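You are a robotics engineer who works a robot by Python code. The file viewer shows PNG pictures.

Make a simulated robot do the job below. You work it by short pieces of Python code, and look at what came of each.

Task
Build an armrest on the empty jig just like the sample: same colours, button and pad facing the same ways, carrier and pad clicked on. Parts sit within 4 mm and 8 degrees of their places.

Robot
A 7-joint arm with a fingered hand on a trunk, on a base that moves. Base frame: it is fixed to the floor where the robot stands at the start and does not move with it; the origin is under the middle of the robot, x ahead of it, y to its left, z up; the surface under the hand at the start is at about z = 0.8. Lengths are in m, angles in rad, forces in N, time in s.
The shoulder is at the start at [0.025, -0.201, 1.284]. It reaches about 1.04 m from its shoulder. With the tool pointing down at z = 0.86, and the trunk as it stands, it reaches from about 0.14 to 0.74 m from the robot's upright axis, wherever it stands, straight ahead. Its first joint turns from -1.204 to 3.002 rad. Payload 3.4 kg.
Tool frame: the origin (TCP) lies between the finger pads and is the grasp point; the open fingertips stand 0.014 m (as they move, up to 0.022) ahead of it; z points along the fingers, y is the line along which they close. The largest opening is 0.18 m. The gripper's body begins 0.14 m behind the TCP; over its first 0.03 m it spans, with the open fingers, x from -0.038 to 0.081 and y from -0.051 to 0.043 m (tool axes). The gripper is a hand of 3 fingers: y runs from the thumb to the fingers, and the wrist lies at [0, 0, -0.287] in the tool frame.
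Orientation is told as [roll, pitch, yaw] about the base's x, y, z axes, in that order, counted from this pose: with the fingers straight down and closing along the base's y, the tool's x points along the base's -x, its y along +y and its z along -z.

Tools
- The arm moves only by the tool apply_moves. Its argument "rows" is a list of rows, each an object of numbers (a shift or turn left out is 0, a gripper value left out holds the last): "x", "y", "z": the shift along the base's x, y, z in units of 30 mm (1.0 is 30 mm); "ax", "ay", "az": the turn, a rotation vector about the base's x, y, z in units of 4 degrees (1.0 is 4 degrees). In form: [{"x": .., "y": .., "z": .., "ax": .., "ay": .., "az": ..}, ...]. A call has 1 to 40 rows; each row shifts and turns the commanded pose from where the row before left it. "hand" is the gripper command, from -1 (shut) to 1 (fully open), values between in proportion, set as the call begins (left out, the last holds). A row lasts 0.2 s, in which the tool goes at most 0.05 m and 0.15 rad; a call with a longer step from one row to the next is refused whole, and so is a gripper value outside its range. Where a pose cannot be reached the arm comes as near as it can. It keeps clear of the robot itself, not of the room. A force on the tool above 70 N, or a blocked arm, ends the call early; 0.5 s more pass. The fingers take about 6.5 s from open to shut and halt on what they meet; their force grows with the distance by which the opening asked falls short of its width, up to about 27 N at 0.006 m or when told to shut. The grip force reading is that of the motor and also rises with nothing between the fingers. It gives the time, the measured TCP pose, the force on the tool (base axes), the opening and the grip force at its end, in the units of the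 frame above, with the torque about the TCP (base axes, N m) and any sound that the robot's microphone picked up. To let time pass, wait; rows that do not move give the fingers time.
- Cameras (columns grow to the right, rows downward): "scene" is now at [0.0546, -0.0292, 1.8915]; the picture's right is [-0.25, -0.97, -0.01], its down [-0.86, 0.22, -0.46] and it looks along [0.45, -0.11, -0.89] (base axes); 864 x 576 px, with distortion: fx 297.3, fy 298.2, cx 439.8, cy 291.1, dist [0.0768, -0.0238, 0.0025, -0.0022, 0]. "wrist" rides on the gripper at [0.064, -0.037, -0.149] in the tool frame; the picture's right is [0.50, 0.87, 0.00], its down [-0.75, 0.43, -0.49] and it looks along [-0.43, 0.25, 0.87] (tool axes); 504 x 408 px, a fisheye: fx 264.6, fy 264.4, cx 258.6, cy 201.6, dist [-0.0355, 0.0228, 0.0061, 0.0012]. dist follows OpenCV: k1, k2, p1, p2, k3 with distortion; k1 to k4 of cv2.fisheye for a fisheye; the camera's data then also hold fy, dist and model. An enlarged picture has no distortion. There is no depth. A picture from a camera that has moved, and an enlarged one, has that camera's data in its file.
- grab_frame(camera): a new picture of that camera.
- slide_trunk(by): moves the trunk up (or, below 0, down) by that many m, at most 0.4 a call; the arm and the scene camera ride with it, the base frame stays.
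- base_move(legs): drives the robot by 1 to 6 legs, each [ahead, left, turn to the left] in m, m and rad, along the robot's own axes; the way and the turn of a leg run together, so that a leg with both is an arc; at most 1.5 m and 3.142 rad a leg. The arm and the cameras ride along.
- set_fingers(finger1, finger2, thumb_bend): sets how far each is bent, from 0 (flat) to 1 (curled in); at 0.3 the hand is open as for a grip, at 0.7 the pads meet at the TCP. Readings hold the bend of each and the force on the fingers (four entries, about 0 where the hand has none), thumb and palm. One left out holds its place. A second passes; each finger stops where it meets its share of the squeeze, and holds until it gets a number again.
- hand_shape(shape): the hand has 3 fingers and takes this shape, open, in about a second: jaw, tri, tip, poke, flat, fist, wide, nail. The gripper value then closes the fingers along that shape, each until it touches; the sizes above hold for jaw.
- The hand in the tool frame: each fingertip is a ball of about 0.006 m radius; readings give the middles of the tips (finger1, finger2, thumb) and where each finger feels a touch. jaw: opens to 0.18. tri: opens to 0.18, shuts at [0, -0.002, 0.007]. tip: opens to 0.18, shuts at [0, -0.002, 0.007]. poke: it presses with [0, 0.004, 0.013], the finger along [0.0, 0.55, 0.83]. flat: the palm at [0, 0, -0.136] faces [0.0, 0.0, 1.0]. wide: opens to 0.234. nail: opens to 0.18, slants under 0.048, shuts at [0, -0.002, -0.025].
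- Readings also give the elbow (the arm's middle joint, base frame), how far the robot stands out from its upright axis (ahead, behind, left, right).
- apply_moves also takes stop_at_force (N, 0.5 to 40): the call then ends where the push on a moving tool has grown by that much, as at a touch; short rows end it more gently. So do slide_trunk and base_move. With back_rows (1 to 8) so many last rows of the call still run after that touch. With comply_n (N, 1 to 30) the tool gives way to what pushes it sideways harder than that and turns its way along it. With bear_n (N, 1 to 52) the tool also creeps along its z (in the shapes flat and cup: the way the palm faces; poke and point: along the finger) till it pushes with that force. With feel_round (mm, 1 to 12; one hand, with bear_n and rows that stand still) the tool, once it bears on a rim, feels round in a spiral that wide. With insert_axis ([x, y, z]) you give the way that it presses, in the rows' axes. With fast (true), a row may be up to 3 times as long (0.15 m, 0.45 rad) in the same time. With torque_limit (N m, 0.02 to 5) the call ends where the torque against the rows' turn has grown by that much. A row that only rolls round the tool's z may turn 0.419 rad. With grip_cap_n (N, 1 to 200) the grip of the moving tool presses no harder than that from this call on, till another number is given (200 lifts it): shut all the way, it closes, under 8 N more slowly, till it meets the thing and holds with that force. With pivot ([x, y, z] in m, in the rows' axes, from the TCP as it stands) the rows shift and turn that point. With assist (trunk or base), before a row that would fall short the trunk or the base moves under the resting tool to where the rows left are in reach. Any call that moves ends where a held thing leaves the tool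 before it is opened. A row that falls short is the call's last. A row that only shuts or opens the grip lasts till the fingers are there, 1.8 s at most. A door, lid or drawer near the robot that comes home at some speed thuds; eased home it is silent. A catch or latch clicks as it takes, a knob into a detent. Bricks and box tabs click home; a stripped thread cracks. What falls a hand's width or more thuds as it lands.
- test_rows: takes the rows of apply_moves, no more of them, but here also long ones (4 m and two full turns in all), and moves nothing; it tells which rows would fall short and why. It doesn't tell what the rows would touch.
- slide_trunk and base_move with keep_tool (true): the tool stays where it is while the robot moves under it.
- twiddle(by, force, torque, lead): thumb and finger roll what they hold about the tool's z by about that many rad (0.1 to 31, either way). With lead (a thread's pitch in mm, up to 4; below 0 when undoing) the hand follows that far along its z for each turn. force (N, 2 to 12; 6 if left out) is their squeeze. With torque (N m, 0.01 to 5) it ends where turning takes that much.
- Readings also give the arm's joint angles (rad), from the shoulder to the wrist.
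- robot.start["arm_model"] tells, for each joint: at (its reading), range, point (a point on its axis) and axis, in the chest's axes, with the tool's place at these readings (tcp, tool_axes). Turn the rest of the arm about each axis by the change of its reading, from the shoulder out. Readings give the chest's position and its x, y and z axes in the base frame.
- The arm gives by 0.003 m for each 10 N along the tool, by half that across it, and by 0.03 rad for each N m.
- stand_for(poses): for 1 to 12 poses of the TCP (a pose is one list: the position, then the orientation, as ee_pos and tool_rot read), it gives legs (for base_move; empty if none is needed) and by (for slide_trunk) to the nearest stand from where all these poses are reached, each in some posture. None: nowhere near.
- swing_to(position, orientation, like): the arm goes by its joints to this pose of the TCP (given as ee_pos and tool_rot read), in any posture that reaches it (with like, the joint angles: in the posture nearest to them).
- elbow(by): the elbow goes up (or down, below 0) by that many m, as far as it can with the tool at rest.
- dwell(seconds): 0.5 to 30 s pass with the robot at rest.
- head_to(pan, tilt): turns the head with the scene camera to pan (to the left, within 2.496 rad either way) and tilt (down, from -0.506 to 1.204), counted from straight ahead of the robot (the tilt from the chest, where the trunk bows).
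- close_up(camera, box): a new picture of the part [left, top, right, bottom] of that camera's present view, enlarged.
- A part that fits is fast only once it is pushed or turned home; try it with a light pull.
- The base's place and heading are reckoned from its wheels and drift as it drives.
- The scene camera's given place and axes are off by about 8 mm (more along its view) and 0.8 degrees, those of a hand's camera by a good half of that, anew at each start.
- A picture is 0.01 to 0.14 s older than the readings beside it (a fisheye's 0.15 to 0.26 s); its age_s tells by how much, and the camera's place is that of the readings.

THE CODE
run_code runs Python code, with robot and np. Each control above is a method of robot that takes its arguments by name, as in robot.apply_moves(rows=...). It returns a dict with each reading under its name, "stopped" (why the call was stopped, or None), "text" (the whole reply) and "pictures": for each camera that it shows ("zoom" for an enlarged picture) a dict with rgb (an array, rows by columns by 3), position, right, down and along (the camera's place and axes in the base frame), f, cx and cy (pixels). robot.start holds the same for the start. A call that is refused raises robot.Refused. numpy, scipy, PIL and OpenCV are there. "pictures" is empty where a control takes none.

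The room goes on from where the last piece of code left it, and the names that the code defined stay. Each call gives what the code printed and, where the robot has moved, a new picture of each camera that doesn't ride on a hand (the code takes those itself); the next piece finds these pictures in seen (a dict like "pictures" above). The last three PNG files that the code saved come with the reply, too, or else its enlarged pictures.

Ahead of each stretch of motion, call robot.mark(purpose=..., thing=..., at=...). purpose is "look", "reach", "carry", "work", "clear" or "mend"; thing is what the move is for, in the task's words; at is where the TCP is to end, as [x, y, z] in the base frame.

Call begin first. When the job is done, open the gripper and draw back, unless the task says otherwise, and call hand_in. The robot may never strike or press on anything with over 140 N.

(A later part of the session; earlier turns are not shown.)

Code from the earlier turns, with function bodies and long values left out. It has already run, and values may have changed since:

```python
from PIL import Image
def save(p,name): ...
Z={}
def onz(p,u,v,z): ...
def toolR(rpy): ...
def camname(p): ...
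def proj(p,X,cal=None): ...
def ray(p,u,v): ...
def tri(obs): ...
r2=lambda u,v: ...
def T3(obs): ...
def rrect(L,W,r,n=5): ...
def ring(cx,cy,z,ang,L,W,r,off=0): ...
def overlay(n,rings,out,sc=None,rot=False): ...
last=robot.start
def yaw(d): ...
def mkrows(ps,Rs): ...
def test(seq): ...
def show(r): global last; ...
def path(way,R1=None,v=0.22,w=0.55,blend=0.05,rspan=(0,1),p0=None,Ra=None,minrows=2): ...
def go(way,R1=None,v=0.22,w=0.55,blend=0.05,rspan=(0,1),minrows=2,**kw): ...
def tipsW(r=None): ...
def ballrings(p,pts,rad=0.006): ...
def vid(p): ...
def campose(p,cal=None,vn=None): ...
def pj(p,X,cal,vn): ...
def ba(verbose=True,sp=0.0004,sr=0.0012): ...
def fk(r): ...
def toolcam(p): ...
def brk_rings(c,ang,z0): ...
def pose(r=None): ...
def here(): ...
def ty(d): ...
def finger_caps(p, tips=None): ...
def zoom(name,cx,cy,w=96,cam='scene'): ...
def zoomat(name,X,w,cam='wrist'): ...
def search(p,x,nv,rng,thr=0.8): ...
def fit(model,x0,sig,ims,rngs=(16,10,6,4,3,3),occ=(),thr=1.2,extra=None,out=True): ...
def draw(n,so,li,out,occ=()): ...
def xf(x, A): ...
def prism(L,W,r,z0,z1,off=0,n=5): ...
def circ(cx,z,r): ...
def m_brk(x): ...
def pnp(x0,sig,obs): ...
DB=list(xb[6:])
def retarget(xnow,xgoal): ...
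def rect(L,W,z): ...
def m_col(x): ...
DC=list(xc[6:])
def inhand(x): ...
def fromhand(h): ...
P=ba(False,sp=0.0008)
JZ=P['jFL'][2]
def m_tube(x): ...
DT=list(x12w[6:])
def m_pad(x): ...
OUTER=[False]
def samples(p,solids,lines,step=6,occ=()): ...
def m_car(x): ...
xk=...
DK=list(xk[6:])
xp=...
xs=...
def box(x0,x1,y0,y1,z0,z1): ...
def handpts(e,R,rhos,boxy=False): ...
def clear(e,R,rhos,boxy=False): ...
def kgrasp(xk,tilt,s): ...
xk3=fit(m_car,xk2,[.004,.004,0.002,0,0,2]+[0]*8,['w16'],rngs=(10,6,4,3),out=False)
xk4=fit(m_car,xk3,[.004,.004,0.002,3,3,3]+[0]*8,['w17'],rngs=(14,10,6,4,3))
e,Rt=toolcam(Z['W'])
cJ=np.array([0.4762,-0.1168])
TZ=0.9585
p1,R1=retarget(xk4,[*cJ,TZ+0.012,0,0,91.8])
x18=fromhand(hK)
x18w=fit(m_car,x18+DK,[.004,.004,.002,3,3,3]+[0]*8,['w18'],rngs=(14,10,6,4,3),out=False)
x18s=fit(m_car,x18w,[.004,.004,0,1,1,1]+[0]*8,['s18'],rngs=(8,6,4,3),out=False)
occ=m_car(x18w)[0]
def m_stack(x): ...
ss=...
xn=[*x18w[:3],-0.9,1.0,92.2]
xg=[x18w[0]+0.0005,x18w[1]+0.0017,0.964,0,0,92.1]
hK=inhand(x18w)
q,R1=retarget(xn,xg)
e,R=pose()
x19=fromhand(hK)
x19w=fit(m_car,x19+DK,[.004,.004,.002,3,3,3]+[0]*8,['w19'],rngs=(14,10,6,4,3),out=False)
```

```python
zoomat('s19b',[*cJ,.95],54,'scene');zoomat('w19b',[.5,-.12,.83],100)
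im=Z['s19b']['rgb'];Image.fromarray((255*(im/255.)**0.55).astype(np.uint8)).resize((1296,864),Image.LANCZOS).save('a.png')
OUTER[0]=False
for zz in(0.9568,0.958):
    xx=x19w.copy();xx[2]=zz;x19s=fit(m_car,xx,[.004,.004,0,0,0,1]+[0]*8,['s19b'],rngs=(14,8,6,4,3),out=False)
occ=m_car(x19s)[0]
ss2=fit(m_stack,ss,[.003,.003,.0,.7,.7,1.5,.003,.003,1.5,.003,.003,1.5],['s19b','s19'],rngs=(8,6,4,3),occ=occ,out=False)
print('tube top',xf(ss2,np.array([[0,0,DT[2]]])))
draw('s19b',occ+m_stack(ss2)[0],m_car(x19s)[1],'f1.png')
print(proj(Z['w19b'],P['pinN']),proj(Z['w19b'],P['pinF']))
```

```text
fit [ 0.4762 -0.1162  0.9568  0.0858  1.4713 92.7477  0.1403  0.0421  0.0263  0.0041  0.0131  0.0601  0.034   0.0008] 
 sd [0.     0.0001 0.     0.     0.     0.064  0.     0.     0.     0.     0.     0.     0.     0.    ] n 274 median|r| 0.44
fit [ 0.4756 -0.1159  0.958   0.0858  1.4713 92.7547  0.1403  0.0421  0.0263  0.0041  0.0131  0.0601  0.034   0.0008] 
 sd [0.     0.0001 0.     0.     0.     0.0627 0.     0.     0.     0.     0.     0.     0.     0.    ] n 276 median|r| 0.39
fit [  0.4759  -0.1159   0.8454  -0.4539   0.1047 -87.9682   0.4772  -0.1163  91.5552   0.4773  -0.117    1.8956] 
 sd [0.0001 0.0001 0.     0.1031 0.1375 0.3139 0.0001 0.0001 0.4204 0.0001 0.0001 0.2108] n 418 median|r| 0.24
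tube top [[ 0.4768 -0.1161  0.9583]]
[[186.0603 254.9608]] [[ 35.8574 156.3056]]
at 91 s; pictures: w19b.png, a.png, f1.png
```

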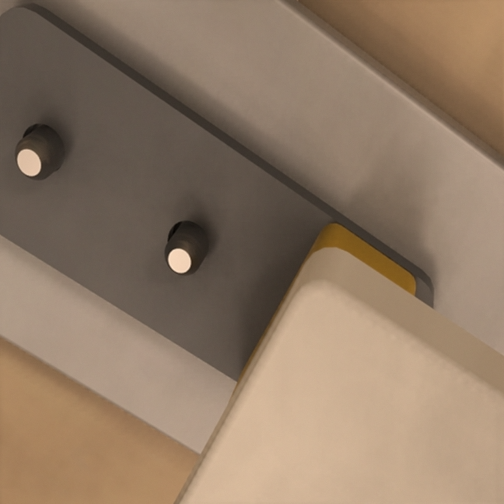

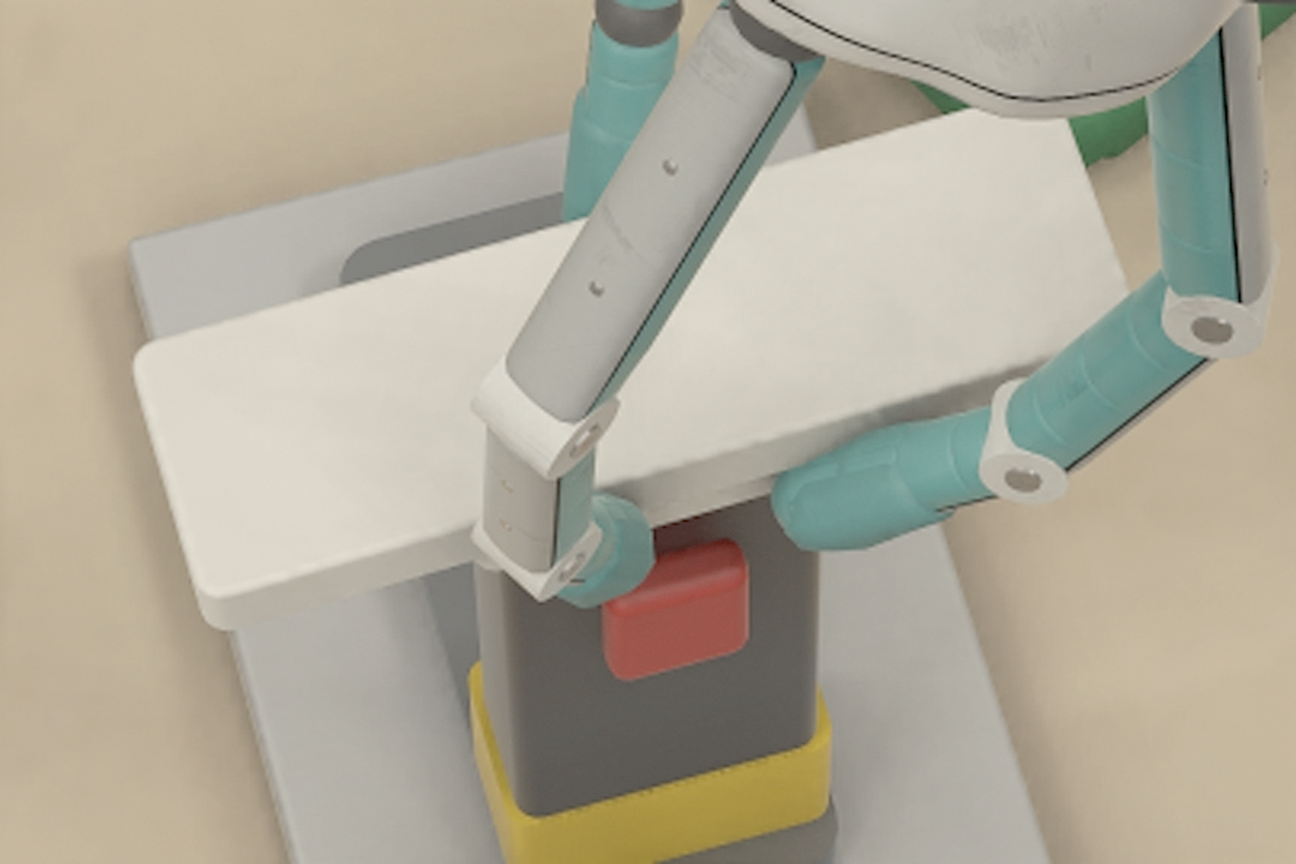

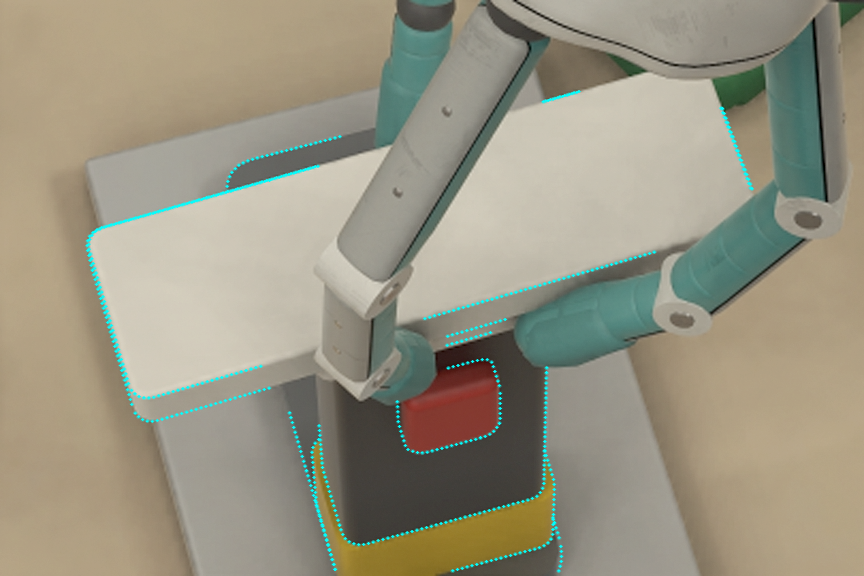

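```python
e,R=pose();hK=inhand(x19w)
robot.mark(purpose='work',thing='white carrier, pressed onto the tube',at=list(e+[0.0006,0,-0.010]))
q,R1=retarget(x19w,[x19w[0]+.0006,x19w[1]-.0002,x19w[2]-.0015,0.09,0.3,92.1])
r=go([q,q-[0,0,.012]],R1,v=0.007,blend=0.001,rspan=(0,.3),stop_at_force=10);print(r['text'][:300])
here();x20=fromhand(hK);print(np.array(x20));zoomat('w20',np.array(x20[:3]),240);zoomat('s20',[*cJ,.95],54,'scene')
OUTER[0]=True
x20w=fit(m_car,x20+DK,[.004,.004,.004,3,3,3]+[0]*8,['w20'],rngs=(14,10,6,4,3),out=False)
x20s=fit(m_car,x20w,[.004,.004,0,0,0,1]+[0]*8,['s20'],rngs=(14,8,6,4,3),out=False)
```

```text
time=93.2; stopped=stopped in row 10: the force on the tool changed by as much as was asked; the commanded pose now lies on the row's line, as far along as the tool got; ee_pos=[0.4671, -0.1236, 0.9775]; tool_rot=[0.008, -0.274, 1.621]; wrist_force=[-1.3, 0.0, 2.4]; torque=[0.04, 0.0, -0.01]; gripper_width=0.0354; gripper_force=9.8; bend=[0.64, 0.63, 0.57]; finger forces=[4.4, 5.5, 0.0, 0.1, 9.3, 0.0]; fingertips=[[0.0155, 0.0124, 0.01], [-0.0163, 0.0143, 0.0098], [0.0, -0.0364, 0.0069]]; joint angles=[1.347, 0.967, -1.353, 2.232, 1.58, -1.421, -1.951]; chest position=[0.009, -0.006, 1.2836] {'touch': [[0.0186, 0.0105, 0.0041], [-0.0161, 0.0105, 0.0103], [-0.001, -0.0317, 0.007]], "joints allow a turn about the tool's z of": [4.887, -1.047], 'stopped in row 10': "the force on the tool changed by as much as was asked; the commanded pose now lies on the row's line, as far along as the tool got"}
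time: 93.2
ee_pos: [0.4671, -0.1236, 0.9775]
tool_rot: [0.008, -0.274, 1.621]
wrist_force: [-1.3, 0.0, 2.4]
torque: [0.04, 0.0, -0.01]
gripper_width: 0.0354
gripper_force: 9.8
shape: fingers
bend: [0.64, 0.63, 0.57]
finger forces: [4.4, 5.5, 0.0, 0.1, 9.3, 0.0]
fingertips: [[0.0155, 0.0124, 0.01], [
TCP(cam) [ 0.4665 -0.1227  0.9772] [  0.5028 -15.6284  92.9624] ee-cam [ 0.0006 -0.0009  0.0003]
[ 0.477  -0.1137  0.9531 -0.1628  0.1142 92.2882]
fit [ 0.4763 -0.1139  0.9539  0.3828  0.263  92.2185  0.1403  0.0421  0.0263  0.0041  0.0131  0.0601  0.034   0.0008] 
 sd [0.0003 0.0003 0.0004 0.6739 0.2314 0.1126 0.     0.     0.     0.     0.     0.     0.     0.    ] n 246 median|r| 0.27
fit [ 0.4765 -0.1161  0.9539  0.3828  0.263  92.3549  0.1403  0.0421  0.0263  0.0041  0.0131  0.0601  0.034   0.0008] 
 sd [0.     0.0001 0.     0.     0.     0.0626 0.     0.     0.     0.     0.     0.     0.     0.    ] n 281 median|r| 0.4
at 93 s; pictures: scene, w20.png, s20.png
```

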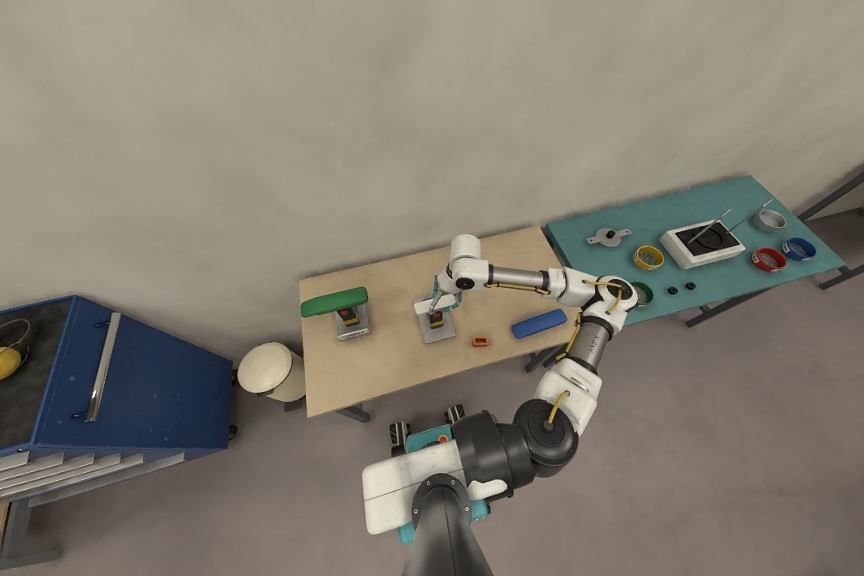

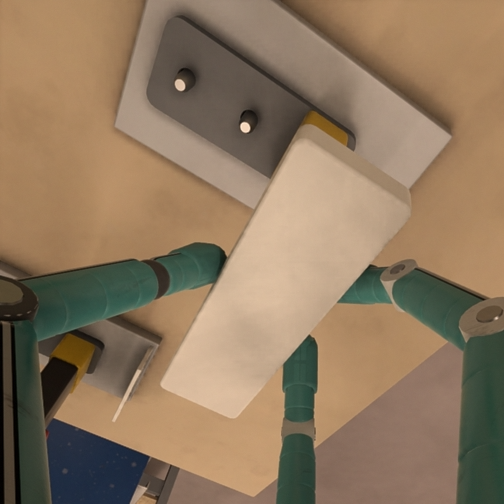

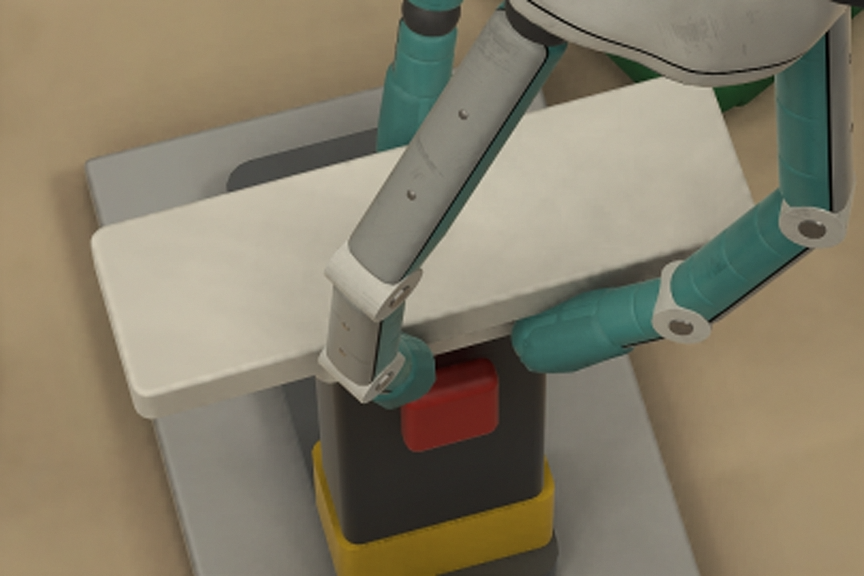

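```python
e,R=pose();hK=inhand(x20w)
r=go([e+[-.0003,0,-.0115]],v=0.008,stop_at_force=21);print([l for l in r['text'].split('\n') if 'sound' in l.lower() or 'click' in l.lower() or 'hear' in l.lower()])
here();x21=fromhand(hK);print(np.array(x21));zoomat('w21',np.array(x21[:3]),240);zoomat('s21',[*cJ,.95],54,'scene')
x21w=fit(m_car,x21+DK,[.004,.004,.004,3,3,3]+[0]*8,['w21'],rngs=(14,10,6,4,3),out=False)
x21s=fit(m_car,x20s,[0,.004,0.01,0,0,1]+[0]*8,['s21'],rngs=(14,8,6,4,3),out=False)
```

```text
time=95.6; stopped=None; ee_pos=[0.4651, -0.1238, 0.9688]; tool_rot=[0.013, -0.27, 1.622]; wrist_force=[-1.6, 0.0, 8.0]; torque=[-0.01, -0.07, 0.02]; gripper_width=0.0317; gripper_force=7.9; bend=[0.65, 0.63, 0.57]; finger forces=[4.3, 3.9, 0.0, 0.0, 7.4, 0.1]; fingertips=[[0.0134, 0.0114, 0.0091], [-0.0163, 0.0143, 0.0098], [-0.0001, -0.0328, 0.0067]]; joint angles=[1.333, 0.963, -1.36, 2.225, 1.566, -1.415, -1.955]; chest position=[0.0076, -0.0056, 1.2841] {'touch': [[0.0154, 0.008, 0.0068], [-0.0175, 0.0102, 0.0073], [0.0002, -0.0303, 0.0041]], "joints allow a turn about the tool's z of": [4.887, -1.047]}
[]
TCP(cam) [ 0.4654 -0.1229  0.969 ] [  0.7149 -15.4081  92.918 ] ee-cam [-0.0003 -0.0009 -0.0002]
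[ 0.4752 -0.1142  0.9457  0.5844  0.4859 92.2322]
fit [ 0.476  -0.1142  0.9528 -2.4821  0.7021 91.9909  0.1403  0.0421  0.0263  0.0041  0.0131  0.0601  0.034   0.0008] 
 sd [0.0002 0.0003 0.0003 0.5274 0.2021 0.099  0.     0.     0.     0.     0.     0.     0.     0.    ] n 254 median|r| 0.16
fit [ 0.4765 -0.1163  0.9498  0.3828  0.263  91.7507  0.1403  0.0421  0.0263  0.0041  0.0131  0.0601  0.034   0.0008] 
 sd [0.     0.0001 0.0002 0.     0.     0.0886 0.     0.     0.     0.     0.     0.     0.     0.    ] n 270 median|r| 1.2
at 96 s; pictures: scene, w21.png, s21.png
```

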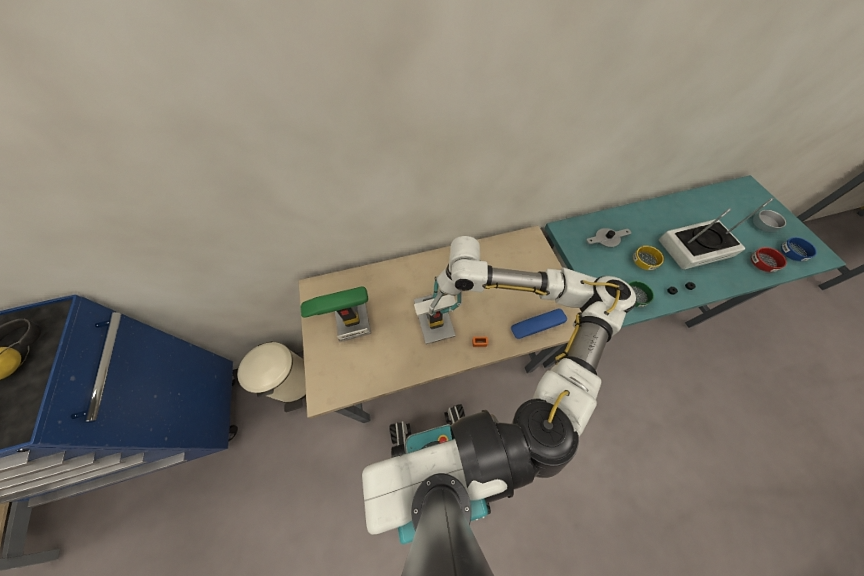

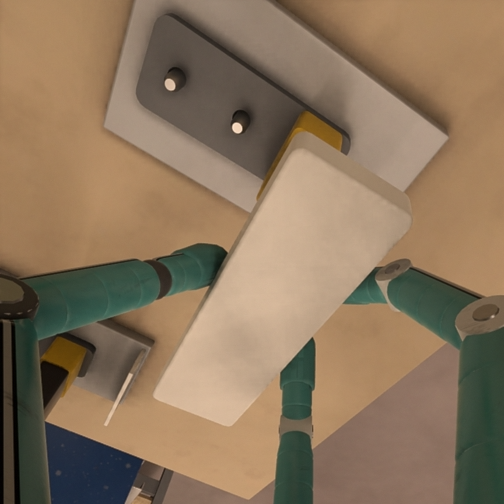

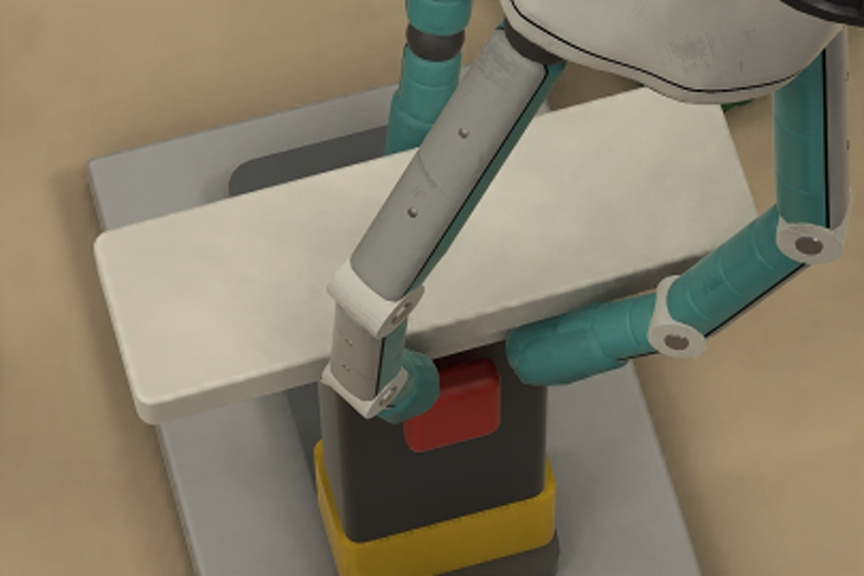

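```python
cT=np.array([0.4763,-0.1155])
robot.mark(purpose='reach',thing='top of the white carrier, to press it home',at=[*cT,0.997])
show(robot.set_fingers(finger1=0.54,finger2=0.54,thumb_bend=0.515))
ft=np.array(last['fingertips']);assert min(ft[0,1],ft[1,1])>0.019 and ft[2,1]<-0.044
e,R=pose()
go([e+[0,0,.034],[*cT,1.004]],yaw(90),v=0.04,w=0.3,blend=0.008)
here();zoomat('w22',[*cT,.97],230);zoomat('s22',[*cJ,.95],54,'scene')
x22w=fit(m_car,x21w,[.004,.004,.004,1,2,3]+[0]*8,['w22'],rngs=(14,10,6,4,3))
e,R=pose();print('top centre - TCP',xf(x22w,np.array([[0,0,DK[2]]]))[0]-e)
```

```text
time=96.8; stopped=None; ee_pos=[0.4663, -0.1248, 0.9654]; tool_rot=[0.018, -0.269, 1.619]; wrist_force=[0.3, -0.1, 0.5]; torque=[0.01, -0.01, -0.01]; gripper_width=0.0637; gripper_force=0.1; bend=[0.54, 0.54, 0.51]; finger forces=[0.1, 0.0, 0.1, 0.1, 0.1, 0.1]; fingertips=[[0.0359, 0.0212, 0.0071], [-0.0359, 0.0218, 0.0073], [-0.0003, -0.0492, 0.0074]]; joint angles=[1.33, 0.962, -1.365, 2.225, 1.562, -1.414, -1.953]; chest position=[0.0098, -0.0048, 1.283] {'mean force': [-0.19, -0.38, 2.02]}
time=99.0; stopped=None; ee_pos=[0.4764, -0.1165, 1.0034]; tool_rot=[-0.005, 0.0, 1.571]; wrist_force=[-0.2, -0.8, -0.3]; torque=[0.0, 0.02, 0.0]; gripper_width=0.0637; gripper_force=0.1; bend=[0.54, 0.54, 0.51]; finger forces=[0.0, 0.0, 0.0, 0.1, 0.1, 0.1]; fingertips=[[0.0359, 0.0212, 0.0071], [-0.0365, 0.022, 0.0082], [-0.0003, -0.0492, 0.0074]]; joint angles=[1.47, 0.77, -1.41, 2.201, 1.539, -1.684, -1.719]; chest position=[0.0102, -0.0047, 1.2833] {"joints allow a turn about the tool's z of": [4.712, -1.222]}
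TCP(cam) [ 0.4745 -0.1151  1.0026] [-0.3181  0.0385 90.0702] ee-cam [ 0.0019 -0.0014  0.0008]
fit [ 0.4752 -0.1138  0.9529 -2.943   1.1915 92.2046  0.1403  0.0421  0.0263  0.0041  0.0131  0.0601  0.034   0.0008] 
 sd [0.0002 0.0002 0.0005 0.5661 0.4069 0.1152 0.     0.     0.     0.     0.     0.     0.     0.    ] n 243 median|r| 0.19
top centre - TCP [-0.0008  0.0019 -0.0234]
at 99 s; pictures: scene, w22.png, s22.png, f0.png
```

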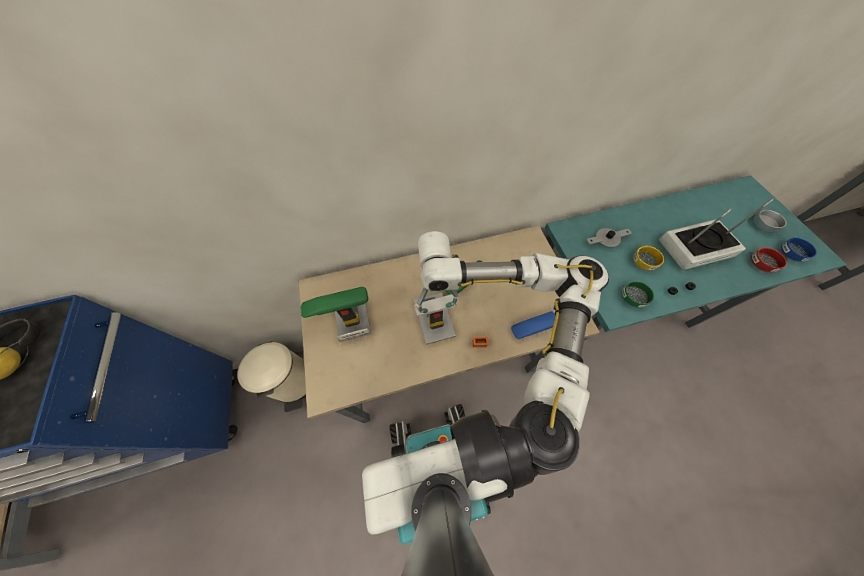

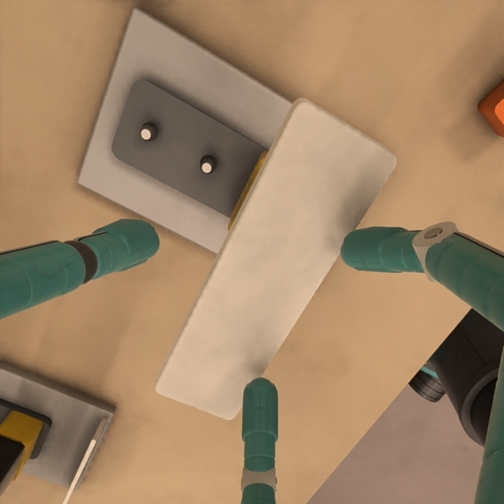

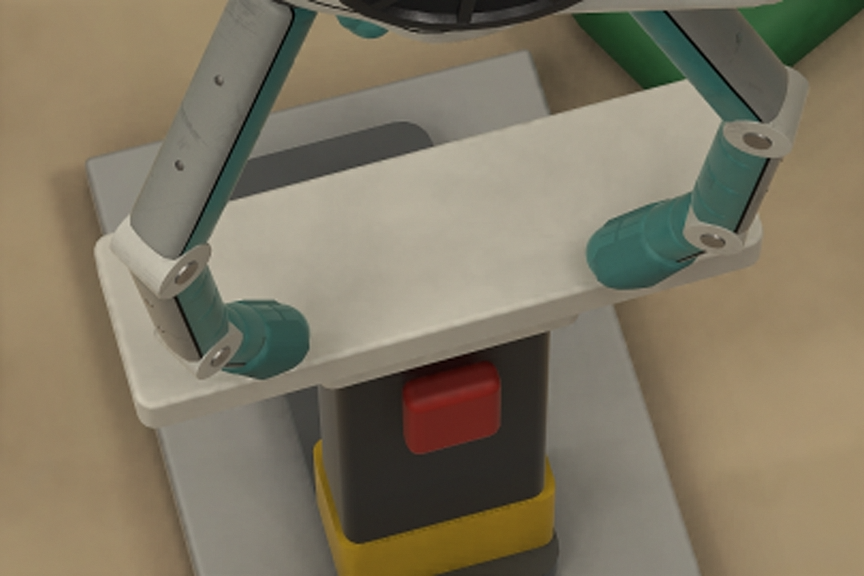

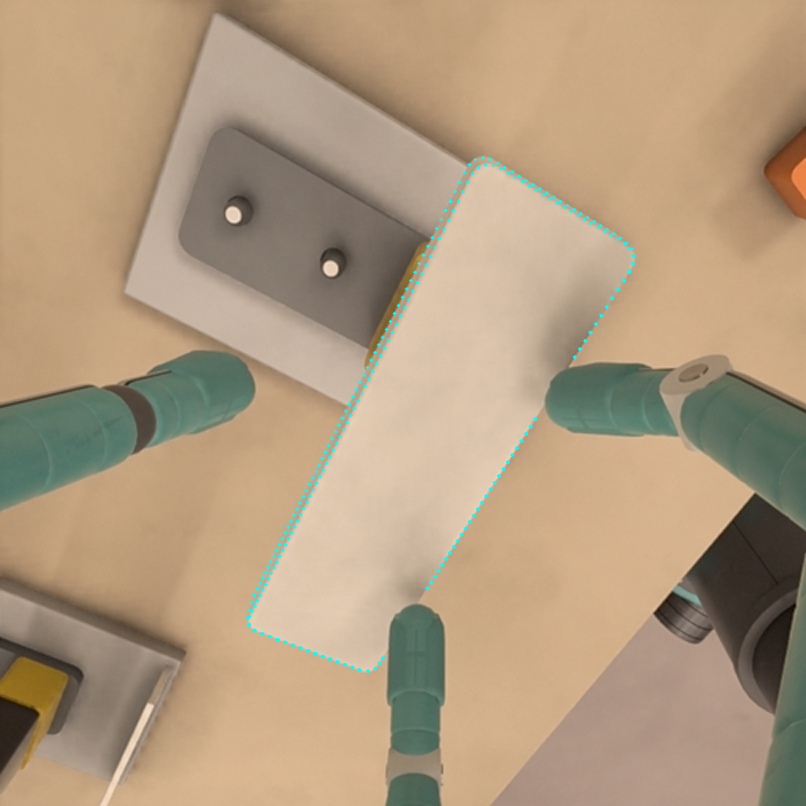

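```python
def heard(r):print('  heard:',[l for l in r['text'].split('\n') if any(k in l.lower() for k in('sound','click','hear','thud','crack'))])
e,R=pose()
show(robot.apply_moves(rows=[{}],hand=-1,grip_cap_n=10))
robot.mark(purpose='work',thing='white carrier, pressed until it clicks',at=[e[0]+.001,e[1]+.001,0.984])
r=go([e+[.001,.001,-.009],e+[.001,.001,-.033]],v=0.012,blend=.002,stop_at_force=35);heard(r)
here();zoomat('w23',[*cT,.97],230);zoomat('s23',[*cJ,.95],54,'scene')
x23w=fit(m_car,list(x22w[:2])+[.95,0,0,92]+DK,[.004,.004,.004,2,2,3]+[0]*8,['w23'],rngs=(14,10,6,4,3),out=False)
```

```text
time=102.2; stopped=None; ee_pos=[0.4762, -0.1169, 1.0034]; tool_rot=[-0.005, 0.0, 1.573]; wrist_force=[1.0, 0.4, -0.5]; torque=[-0.01, 0.0, 0.03]; gripper_width=0.0; gripper_force=2.7; bend=[0.7, 0.7, 0.7]; finger forces=[0.1, 0.0, 0.1, 0.0, 0.0, 0.0]; fingertips=[[0.0051, 0.003, 0.0092], [-0.0038, 0.0021, 0.0079], [0.0004, -0.006, 0.0068]]; joint angles=[1.47, 0.771, -1.412, 2.203, 1.538, -1.684, -1.721]; chest position=[0.0101, -0.0049, 1.2833] {'mean force': [0.04, -0.06, -0.07], "joints allow a turn about the tool's z of": [4.712, -1.222]}
time=105.8; stopped=stopped in row 15: the force on the tool changed by as much as was asked; the commanded pose now lies on the row's line, as far along as the tool got; ee_pos=[0.4811, -0.1144, 0.9929]; tool_rot=[-0.008, -0.007, 1.575]; wrist_force=[-1.2, -0.6, 5.0]; torque=[-0.02, 0.04, -0.02]; gripper_width=0.0; gripper_force=10.7; bend=[0.7, 0.71, 0.71]; finger forces=[0.1, 0.0, 0.1, 0.1, 0.0, 0.1]; fingertips=[[0.0038, 0.0023, 0.0078], [-0.004, 0.002, 0.0071], [-0.0004, -0.0052, 0.0055]]; joint angles=[1.447, 0.768, -1.417, 2.189, 1.508, -1.672, -1.735]; chest position=[0.0084, -0.0051, 1.2844] {"joints allow a turn about the tool's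 z of": [4.712, -1.222], 'heard': 'snap', 'stopped in row 15': "the force on the tool changed by as much as was asked; the commanded pose now lies on the row's line, as far along as the tool got"}
  heard: ['heard: snap']
TCP(cam) [ 0.479  -0.1145  0.9934] [-0.4966 -0.256  90.2502] ee-cam [ 0.0021  0.0001 -0.0005]
fit [ 0.4754 -0.1142  0.9496  0.1436 -0.2759 92.1478  0.1403  0.0421  0.0263  0.0041  0.0131  0.0601  0.034   0.0008] 
 sd [0.0003 0.0002 0.0005 0.8189 0.4095 0.1403 0.     0.     0.     0.     0.     0.     0.     0.    ] n 205 median|r| 0.34
at 106 s; pictures: scene, w23.png, s23.png
```

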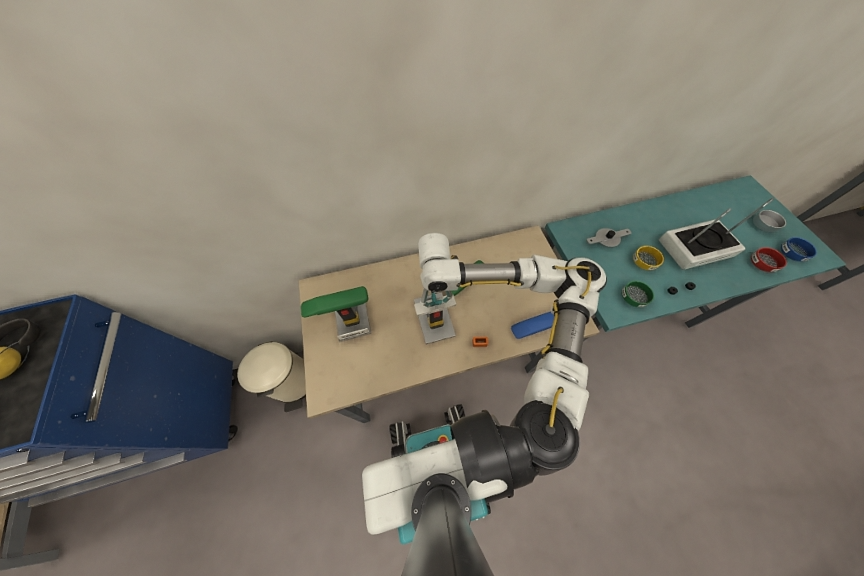

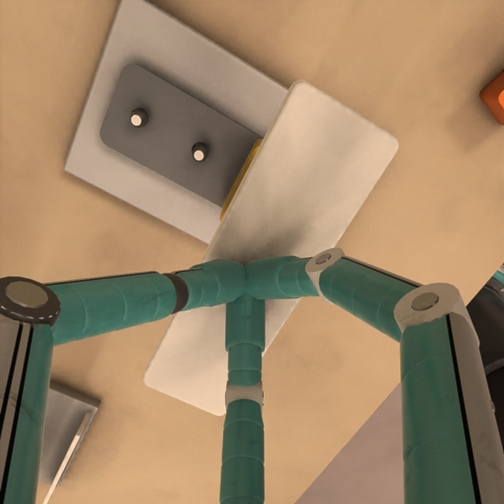

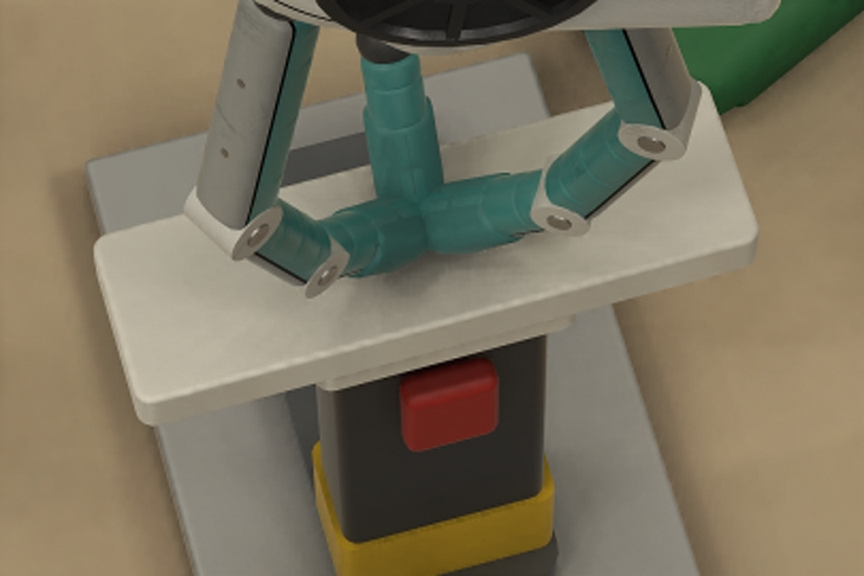

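```python
psi=xp[5];uP=np.array([np.cos(np.radians(psi)),np.sin(np.radians(psi))]);g=xp[:2]+0.0115*ty(psi)+0.002*uP;e,R=pose()
robot.mark(purpose='reach',thing='green pad',at=[*g,0.82])
rows=path([e+[0,0,.05],[g[0]-.015,g[1]+.015,1.02],[*g,0.868]],yaw(psi),v=0.12,w=0.62,blend=0.04,rspan=(0.08,0.85));print(len(rows))
show(robot.apply_moves(rows=[{'z':0.004/0.03}]))
rows=path([e+[0,0,.05],[g[0]-.015,g[1]+.015,1.02],[*g,0.868]],yaw(psi),v=0.12,w=0.62,blend=0.04,rspan=(0.08,0.85))
show(robot.apply_moves(rows=rows,hand=0.25,grip_cap_n=200))
here();zoomat('w24',[*(xp[:2]+.0*uP),.815],290);zoomat('s24',[*cJ,.92],80,'scene');zoomat('s24s',[.567,.215,.93],90,'scene');save(Z['W'],'w.png')
xp2=fit(m_pad,xp,[.004,.004,0.001,0,0,2]+[0]*12,['w24'],rngs=(10,8,6,4,3))
```

```text
31
time=106.5; stopped=None; ee_pos=[0.4791, -0.1155, 0.9943]; tool_rot=[-0.004, 0.004, 1.565]; wrist_force=[-0.4, 0.1, -0.3]; torque=[-0.02, 0.0, -0.04]; gripper_width=0.0; gripper_force=2.6; bend=[0.7, 0.7, 0.7]; finger forces=[0.0, 0.0, 0.0, 0.1, 0.0, 0.0]; fingertips=[[0.0048, 0.001, 0.0082], [-0.0046, 0.0022, 0.0078], [0.0003, -0.0068, 0.0063]]; joint angles=[1.452, 0.764, -1.417, 2.196, 1.515, -1.681, -1.717]; chest position=[0.0093, -0.0054, 1.2839] {"joints allow a turn about the tool's z of": [4.712, -1.222]}
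time=113.2; stopped=None; ee_pos=[0.6467, -0.2762, 0.8681]; tool_rot=[0.0, 0.0, -1.086]; wrist_force=[1.0, -0.8, -1.3]; torque=[-0.03, 0.0, -0.01]; gripper_width=0.114; gripper_force=0.0; bend=[0.45, 0.45, 0.45]; finger forces=[0.0, 0.0, 0.0, 0.0, 0.0, 0.0]; fingertips=[[0.0546, 0.0319, 0.0071], [-0.0549, 0.0312, 0.0074], [0.0004, -0.0627, 0.008]]; joint angles=[1.295, 0.742, -1.452, 1.491, 1.356, -1.473, 0.262]; chest position=[0.0094, -0.0056, 1.2844] {"joints allow a turn about the tool's z of": [2.793, -3.142]}
TCP(cam) [ 0.6476 -0.2757  0.8667] [ -0.0016  -0.0216 -62.3896] ee-cam [-0.0009 -0.0005  0.0014]
fit [  0.6362  -0.2817   0.7952   0.       0.     -62.6729   0.1558   0.0563   0.0077  -0.0949   0.1221   0.0581   0.0311   0.0139   0.0086   0.0782   0.0123
   0.0235] 
 sd [0.0002 0.0002 0.0005 0.     0.     0.1493 0.     0.     0.     0.     0.     0.     0.     0.     0.     0.     0.     0.    ] n 120 median|r| 0.11
at 113 s; pictures: scene, s24s.png, w.png, f0.png
```

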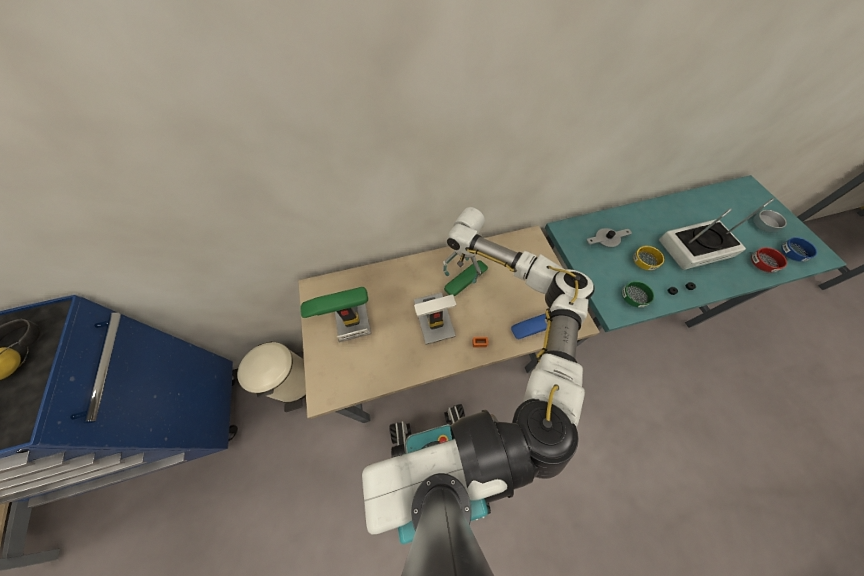

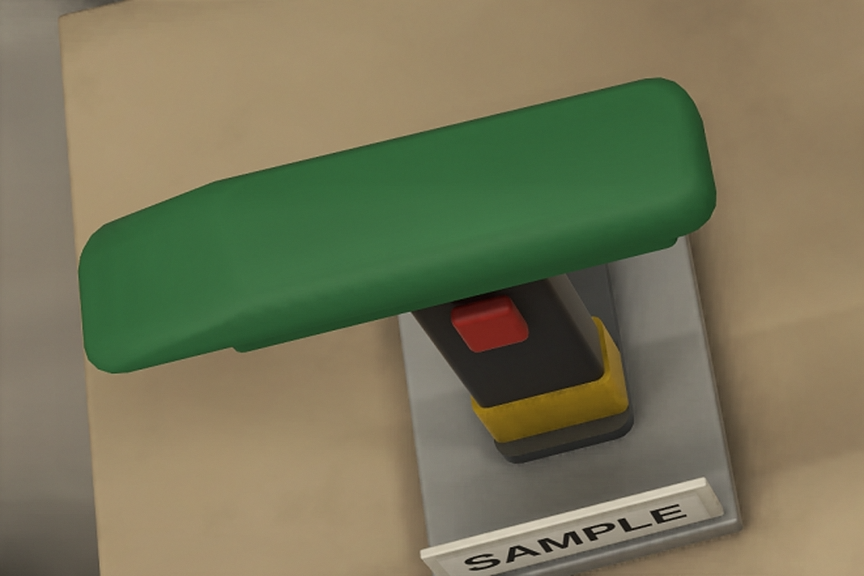

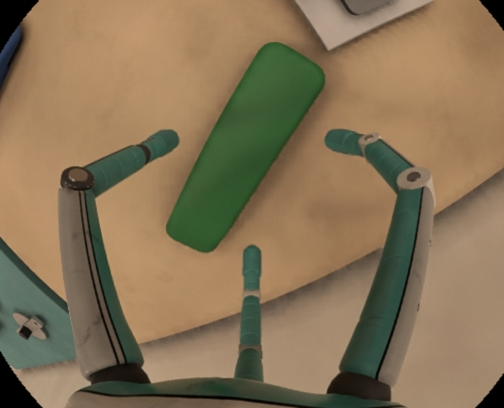

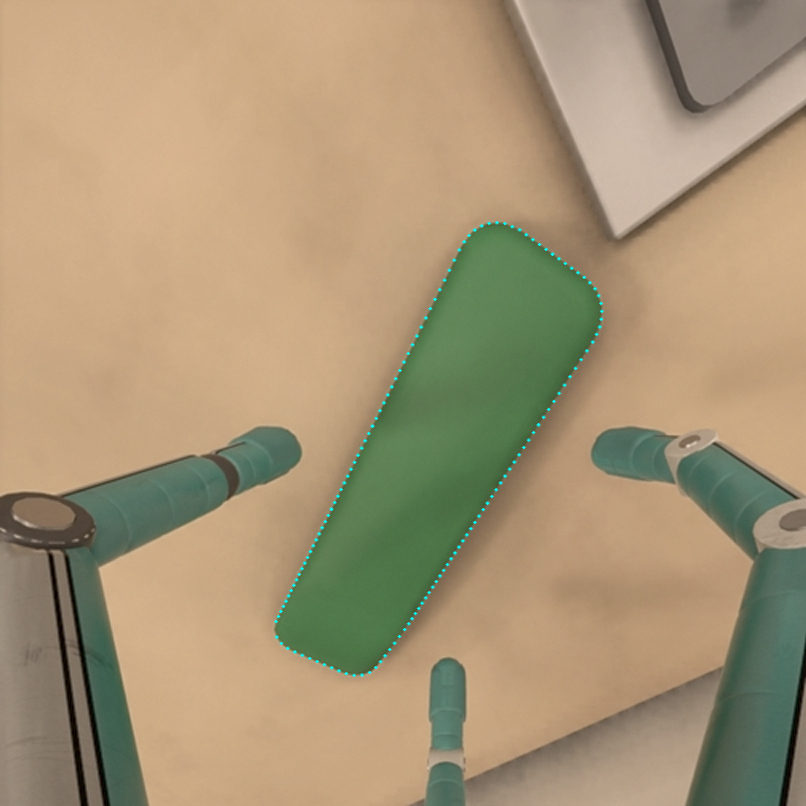

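```python
def m_pad(x):
    sL,sW,sh,x0,x1,W,H,r,ins,xk,hn,hs,i2,it,it2,xk2,r2=x[6:]
    def rg(a,b,w,rr,z):return np.c_[rrect(b-a,w,rr)+[(a+b)/2,0],np.full(20,z)]
    body=np.vstack([rg(x0,x1,W,r,sh),rg(x0,x1,W,r,hn),rg(x0+it2,xk2,W-2*i2,r,hs),rg(x0+it,xk,W-2*ins,r2,H)])
    return [xf(x,body),xf(x,prism(sL,sW,.004,0,sh))],[]
DP0=list(xp[6:18])+[.001,.009,.002,.08,.008]
def m_two(x):
    return m_pad(list(x[:6])+list(x[12:]))[0]+m_pad(list(x[6:12])+list(x[12:]))[0],[]
OUTER[0]=True
skar=m_car([.5682,.1963,.949,0,0,91.5]+DK)[0]
x2=fit(m_two,list(xp[:6])+list(xs[:6])+DP0,[.003,.003,0,0,0,1,.003,.003,.003,0,0,1]+[.003]*17,['s11p','w_pad','pad','s14s','s24s','w_smp2','smp2'],rngs=(12,10,8,6,4,3),out=False);DP=list(x2[12:])
draw('w_smp2',*m_pad(list(x2[6:12])+DP),'f0.png')
xs=fit(m_pad,list(x2[6:12])+DP,[.003,.003,0,0,0,1]+[0]*17,['s24s'],rngs=(4,3),out=False)
OUTER[0]=False
sS=fit(m_stack,[.568,.196,.8454,0,0,-88.4,.568,.196,91.6,.568,.196,1.6],[.003,.003,0,0,0,1.5,.003,.003,1.5,.003,.003,1.5],['s24s'],rngs=(8,6,4,3),occ=m_pad(xs)[0],out=False)
draw('s24s',m_pad(xs)[0]+m_stack(sS)[0],[],'f1.png')
kc=fit(m_car,[.4765,-.116,.9492,0,0,92.1]+DK,[.003,.003,0,0,0,1]+[0]*8,['s24'],rngs=(6,4,3),out=False)
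ss3=fit(m_stack,ss2,[.003,.003,0,.5,.5,1.5,.003,.003,1.5,.003,.003,1.5],['s24'],rngs=(6,4,3),occ=m_car(kc)[0],out=False)
draw('s24',m_car(kc)[0]+m_stack(ss3)[0],[],'f2.png')
OUTER[0]=True
xp2=fit(m_pad,list(xp2[:6])+DP,[.004,.004,0.001,0,0,2]+[0]*17,['w24'],rngs=(6,4,3),out=False)
print('view offset',onz(Z['w24'],617/1.6-.2,238/1.6-.2,JZ)-P['jFR'])
```

```text
fit [  0.6371  -0.2784   0.7959   0.       0.     -62.5408   0.5683   0.1966   0.9677   0.       0.      91.4443   0.1562   0.0578   0.0079  -0.0953   0.1251
   0.0598   0.028    0.0142   0.0102   0.0781   0.0081   0.0239   0.0027   0.009    0.0009   0.0858   0.0083] 
 sd [0.0003 0.0003 0.     0.     0.     0.0474 0.0003 0.0003 0.0002 0.     0.     0.0387 0.0005 0.0005 0.0004 0.0003 0.0003 0.0004 0.001  0.0003 0.0018 0.0027
 0.0006 0.0003 0.0004 0.003  0.0003 0.0011 0.0029] n 1518 median|r| 0.13
fit [ 0.5683  0.1965  0.9677  0.      0.     91.4347  0.1562  0.0578  0.0079 -0.0953  0.1251  0.0598  0.028   0.0142  0.0102  0.0781  0.0081  0.0239  0.0027
  0.009   0.0009  0.0858  0.0083] 
 sd [0.0001 0.0001 0.     0.     0.     0.0612 0.     0.     0.     0.     0.     0.     0.     0.     0.     0.     0.     0.     0.     0.     0.     0.
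 0.    ] n 257 median|r| 0.09
fit [  0.5678   0.1967   0.8454   0.       0.     -88.5792   0.5679   0.1971  91.5488   0.5684   0.1972   1.5788] 
 sd [0.0001 0.0001 0.     0.     0.     0.6251 0.0002 0.0002 0.6508 0.0002 0.0002 0.3665] n 199 median|r| 0.15
fit [ 0.4759 -0.116   0.9492  0.      0.     92.2177  0.1403  0.0421  0.0263  0.0041  0.0131  0.0601  0.034   0.0008] 
 sd [0.     0.0001 0.     0.     0.     0.0641 0.     0.     0.     0.     0.     0.     0.     0.    ] n 399 median|r| 0.25
fit [  0.4765  -0.1159   0.8454  -0.6068   0.2629 -88.1077   0.4774  -0.1162  91.6051   0.4774  -0.1169   1.9231] 
 sd [0.0002 0.0002 0.     0.1867 0.2095 0.539  0.0002 0.0002 0.5441 0.0001 0.0002 0.2482] n 237 median|r| 0.24
fit [  0.637   -0.2818   0.7952   0.       0.     -62.677    0.1562   0.0578   0.0079  -0.0953   0.1251   0.0598   0.028    0.0142   0.0102   0.0781   0.0081
   0.0239   0.0027   0.009    0.0009   0.0858   0.0083] 
 sd [0.0002 0.0002 0.0005 0.     0.     0.1488 0.     0.     0.     0.     0.     0.     0.     0.     0.     0.     0.     0.     0.     0.     0.     0.
 0.    ] n 120 median|r| 0.1
view offset [ 0.0007 -0.0031 -0.    ]
at 113 s; pictures: f0.png, f1.png, f2.png
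```

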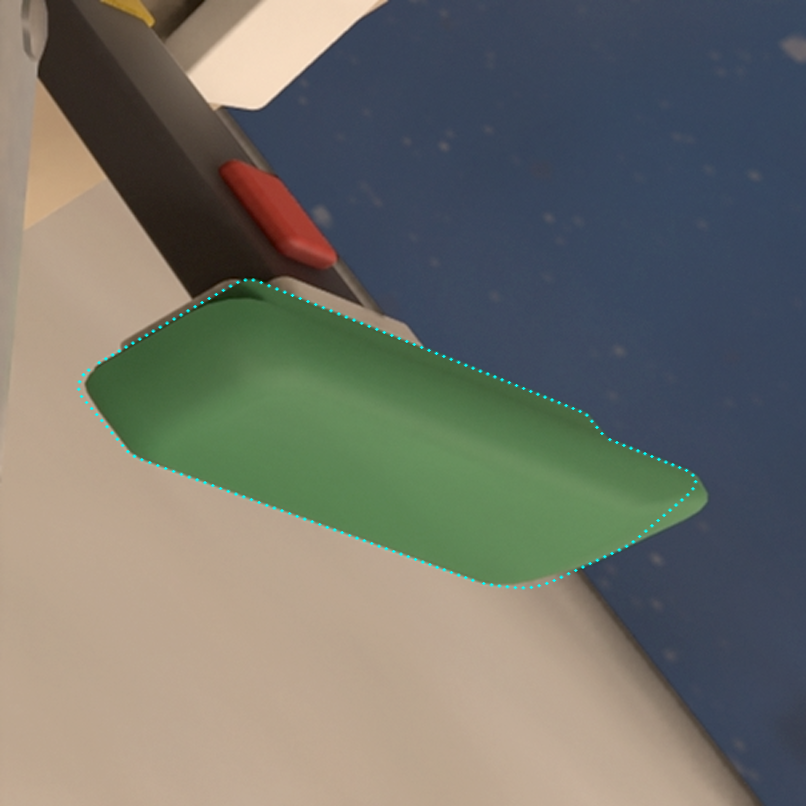

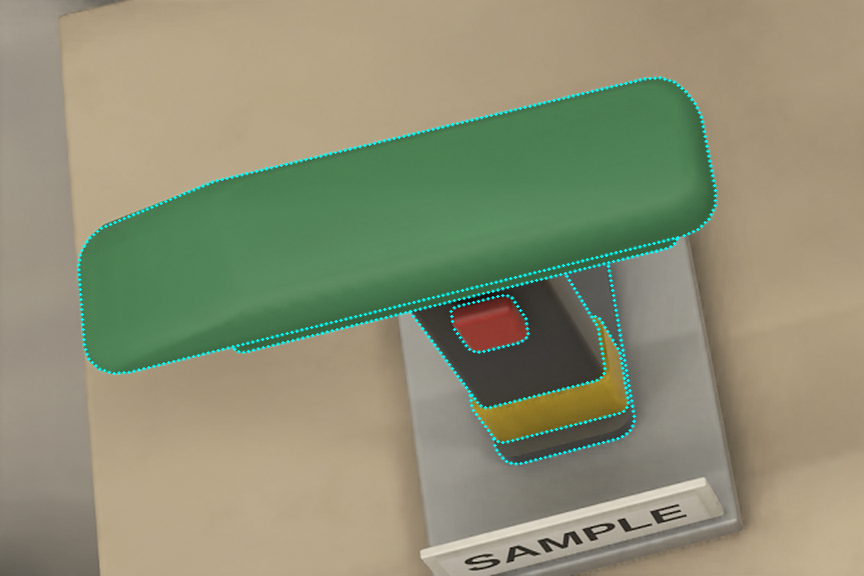

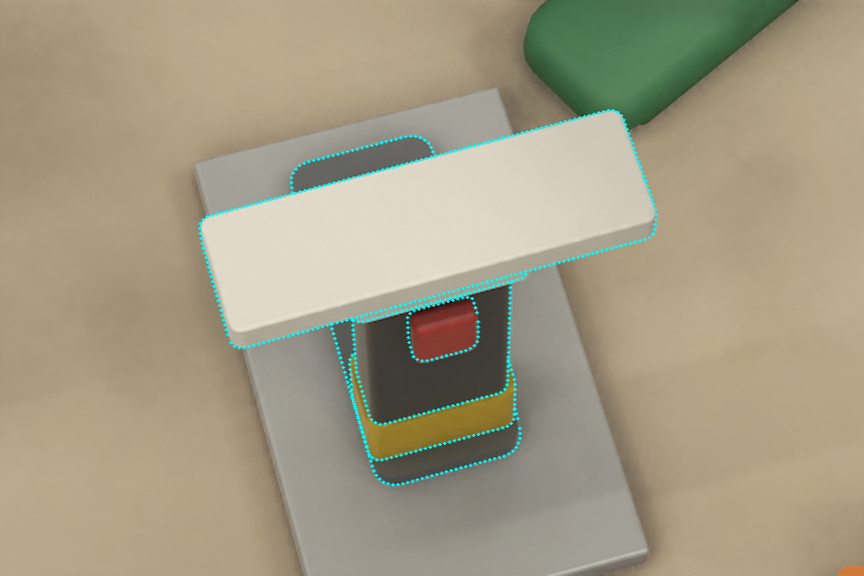

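```python
psi=xp2[5];g=xp2[:2]+0.012*ty(psi)+0.001*uP
go([[*g,0.845],[*g,0.8145]],yaw(psi),v=0.03,stop_at_force=4)
show(robot.apply_moves(rows=[{}],hand=-1,grip_cap_n=24))
here();zoomat('w25',[*(xp[:2]),.815],330);zoomat('s25',[*xp[:2],.82],80,'scene')
x25=fit(m_pad,xp2,[.004,.004,0.002,2,2,3]+[0]*17,['w25'],rngs=(14,10,8,6,4,3))
e,Rt=toolcam(Z['W']);print('pad origin in tool',(x25[:3]-e)@Rt)
```

```text
time=116.0; stopped=None; ee_pos=[0.6494, -0.2771, 0.8137]; tool_rot=[0.0, 0.0, -1.086]; wrist_force=[-0.1, -0.2, -0.1]; torque=[0.04, 0.0, -0.02]; gripper_width=0.114; gripper_force=0.1; bend=[0.45, 0.45, 0.45]; finger forces=[0.0, 0.0, 0.1, 0.0, 0.0, 0.0]; fingertips=[[0.0546, 0.0319, 0.0071], [-0.0549, 0.0312, 0.0074], [0.0004, -0.0627, 0.008]]; joint angles=[1.223, 0.71, -1.466, 1.421, 1.311, -1.398, 0.237]; chest position=[0.0094, -0.0056, 1.2844] {"joints allow a turn about the tool's z of": [2.793, -3.142]}
time=121.6; stopped=None; ee_pos=[0.6497, -0.2772, 0.8138]; tool_rot=[0.003, 0.003, -1.094]; wrist_force=[0.2, 0.3, 1.2]; torque=[0.02, -0.01, 0.03]; gripper_width=0.0752; gripper_force=0.1; bend=[0.67, 0.54, 0.46]; finger forces=[3.3, 0.1, 0.1, 0.0, 1.6, 0.0]; fingertips=[[0.0088, 0.0082, 0.0087], [-0.0368, 0.0212, 0.0085], [-0.0005, -0.0641, 0.0069]]; joint angles=[1.223, 0.71, -1.464, 1.419, 1.312, -1.396, 0.241]; chest position=[0.0092, -0.0054, 1.2844] {'mean force': [0.12, 0.25, 0.13], 'touch': [[0.0106, 0.0042, 0.0125], None, [-0.0015, -0.0593, 0.0063]], "joints allow a turn about the tool's z of": [2.793, -3.142]}
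TCP(cam) [ 0.6488 -0.2746  0.8145] [  0.0929   0.0937 -62.6648] ee-cam [ 0.0009 -0.0026 -0.0007]
fit [  0.6337  -0.2817   0.7943   0.1851   0.822  -62.5908   0.1562   0.0578   0.0079  -0.0953   0.1251   0.0598   0.028    0.0142   0.0102   0.0781   0.0081
   0.0239   0.0027   0.009    0.0009   0.0858   0.0083] 
 sd [0.0004 0.0004 0.0012 1.8332 0.8861 0.3254 0.     0.     0.     0.     0.     0.     0.     0.     0.     0.     0.     0.     0.     0.     0.     0.
 0.    ] n 67 median|r| 1.54
pad origin in tool [ 0.0006 -0.0166  0.0201]
at 122 s; pictures: scene, w25.png, s25.png, f0.png
```

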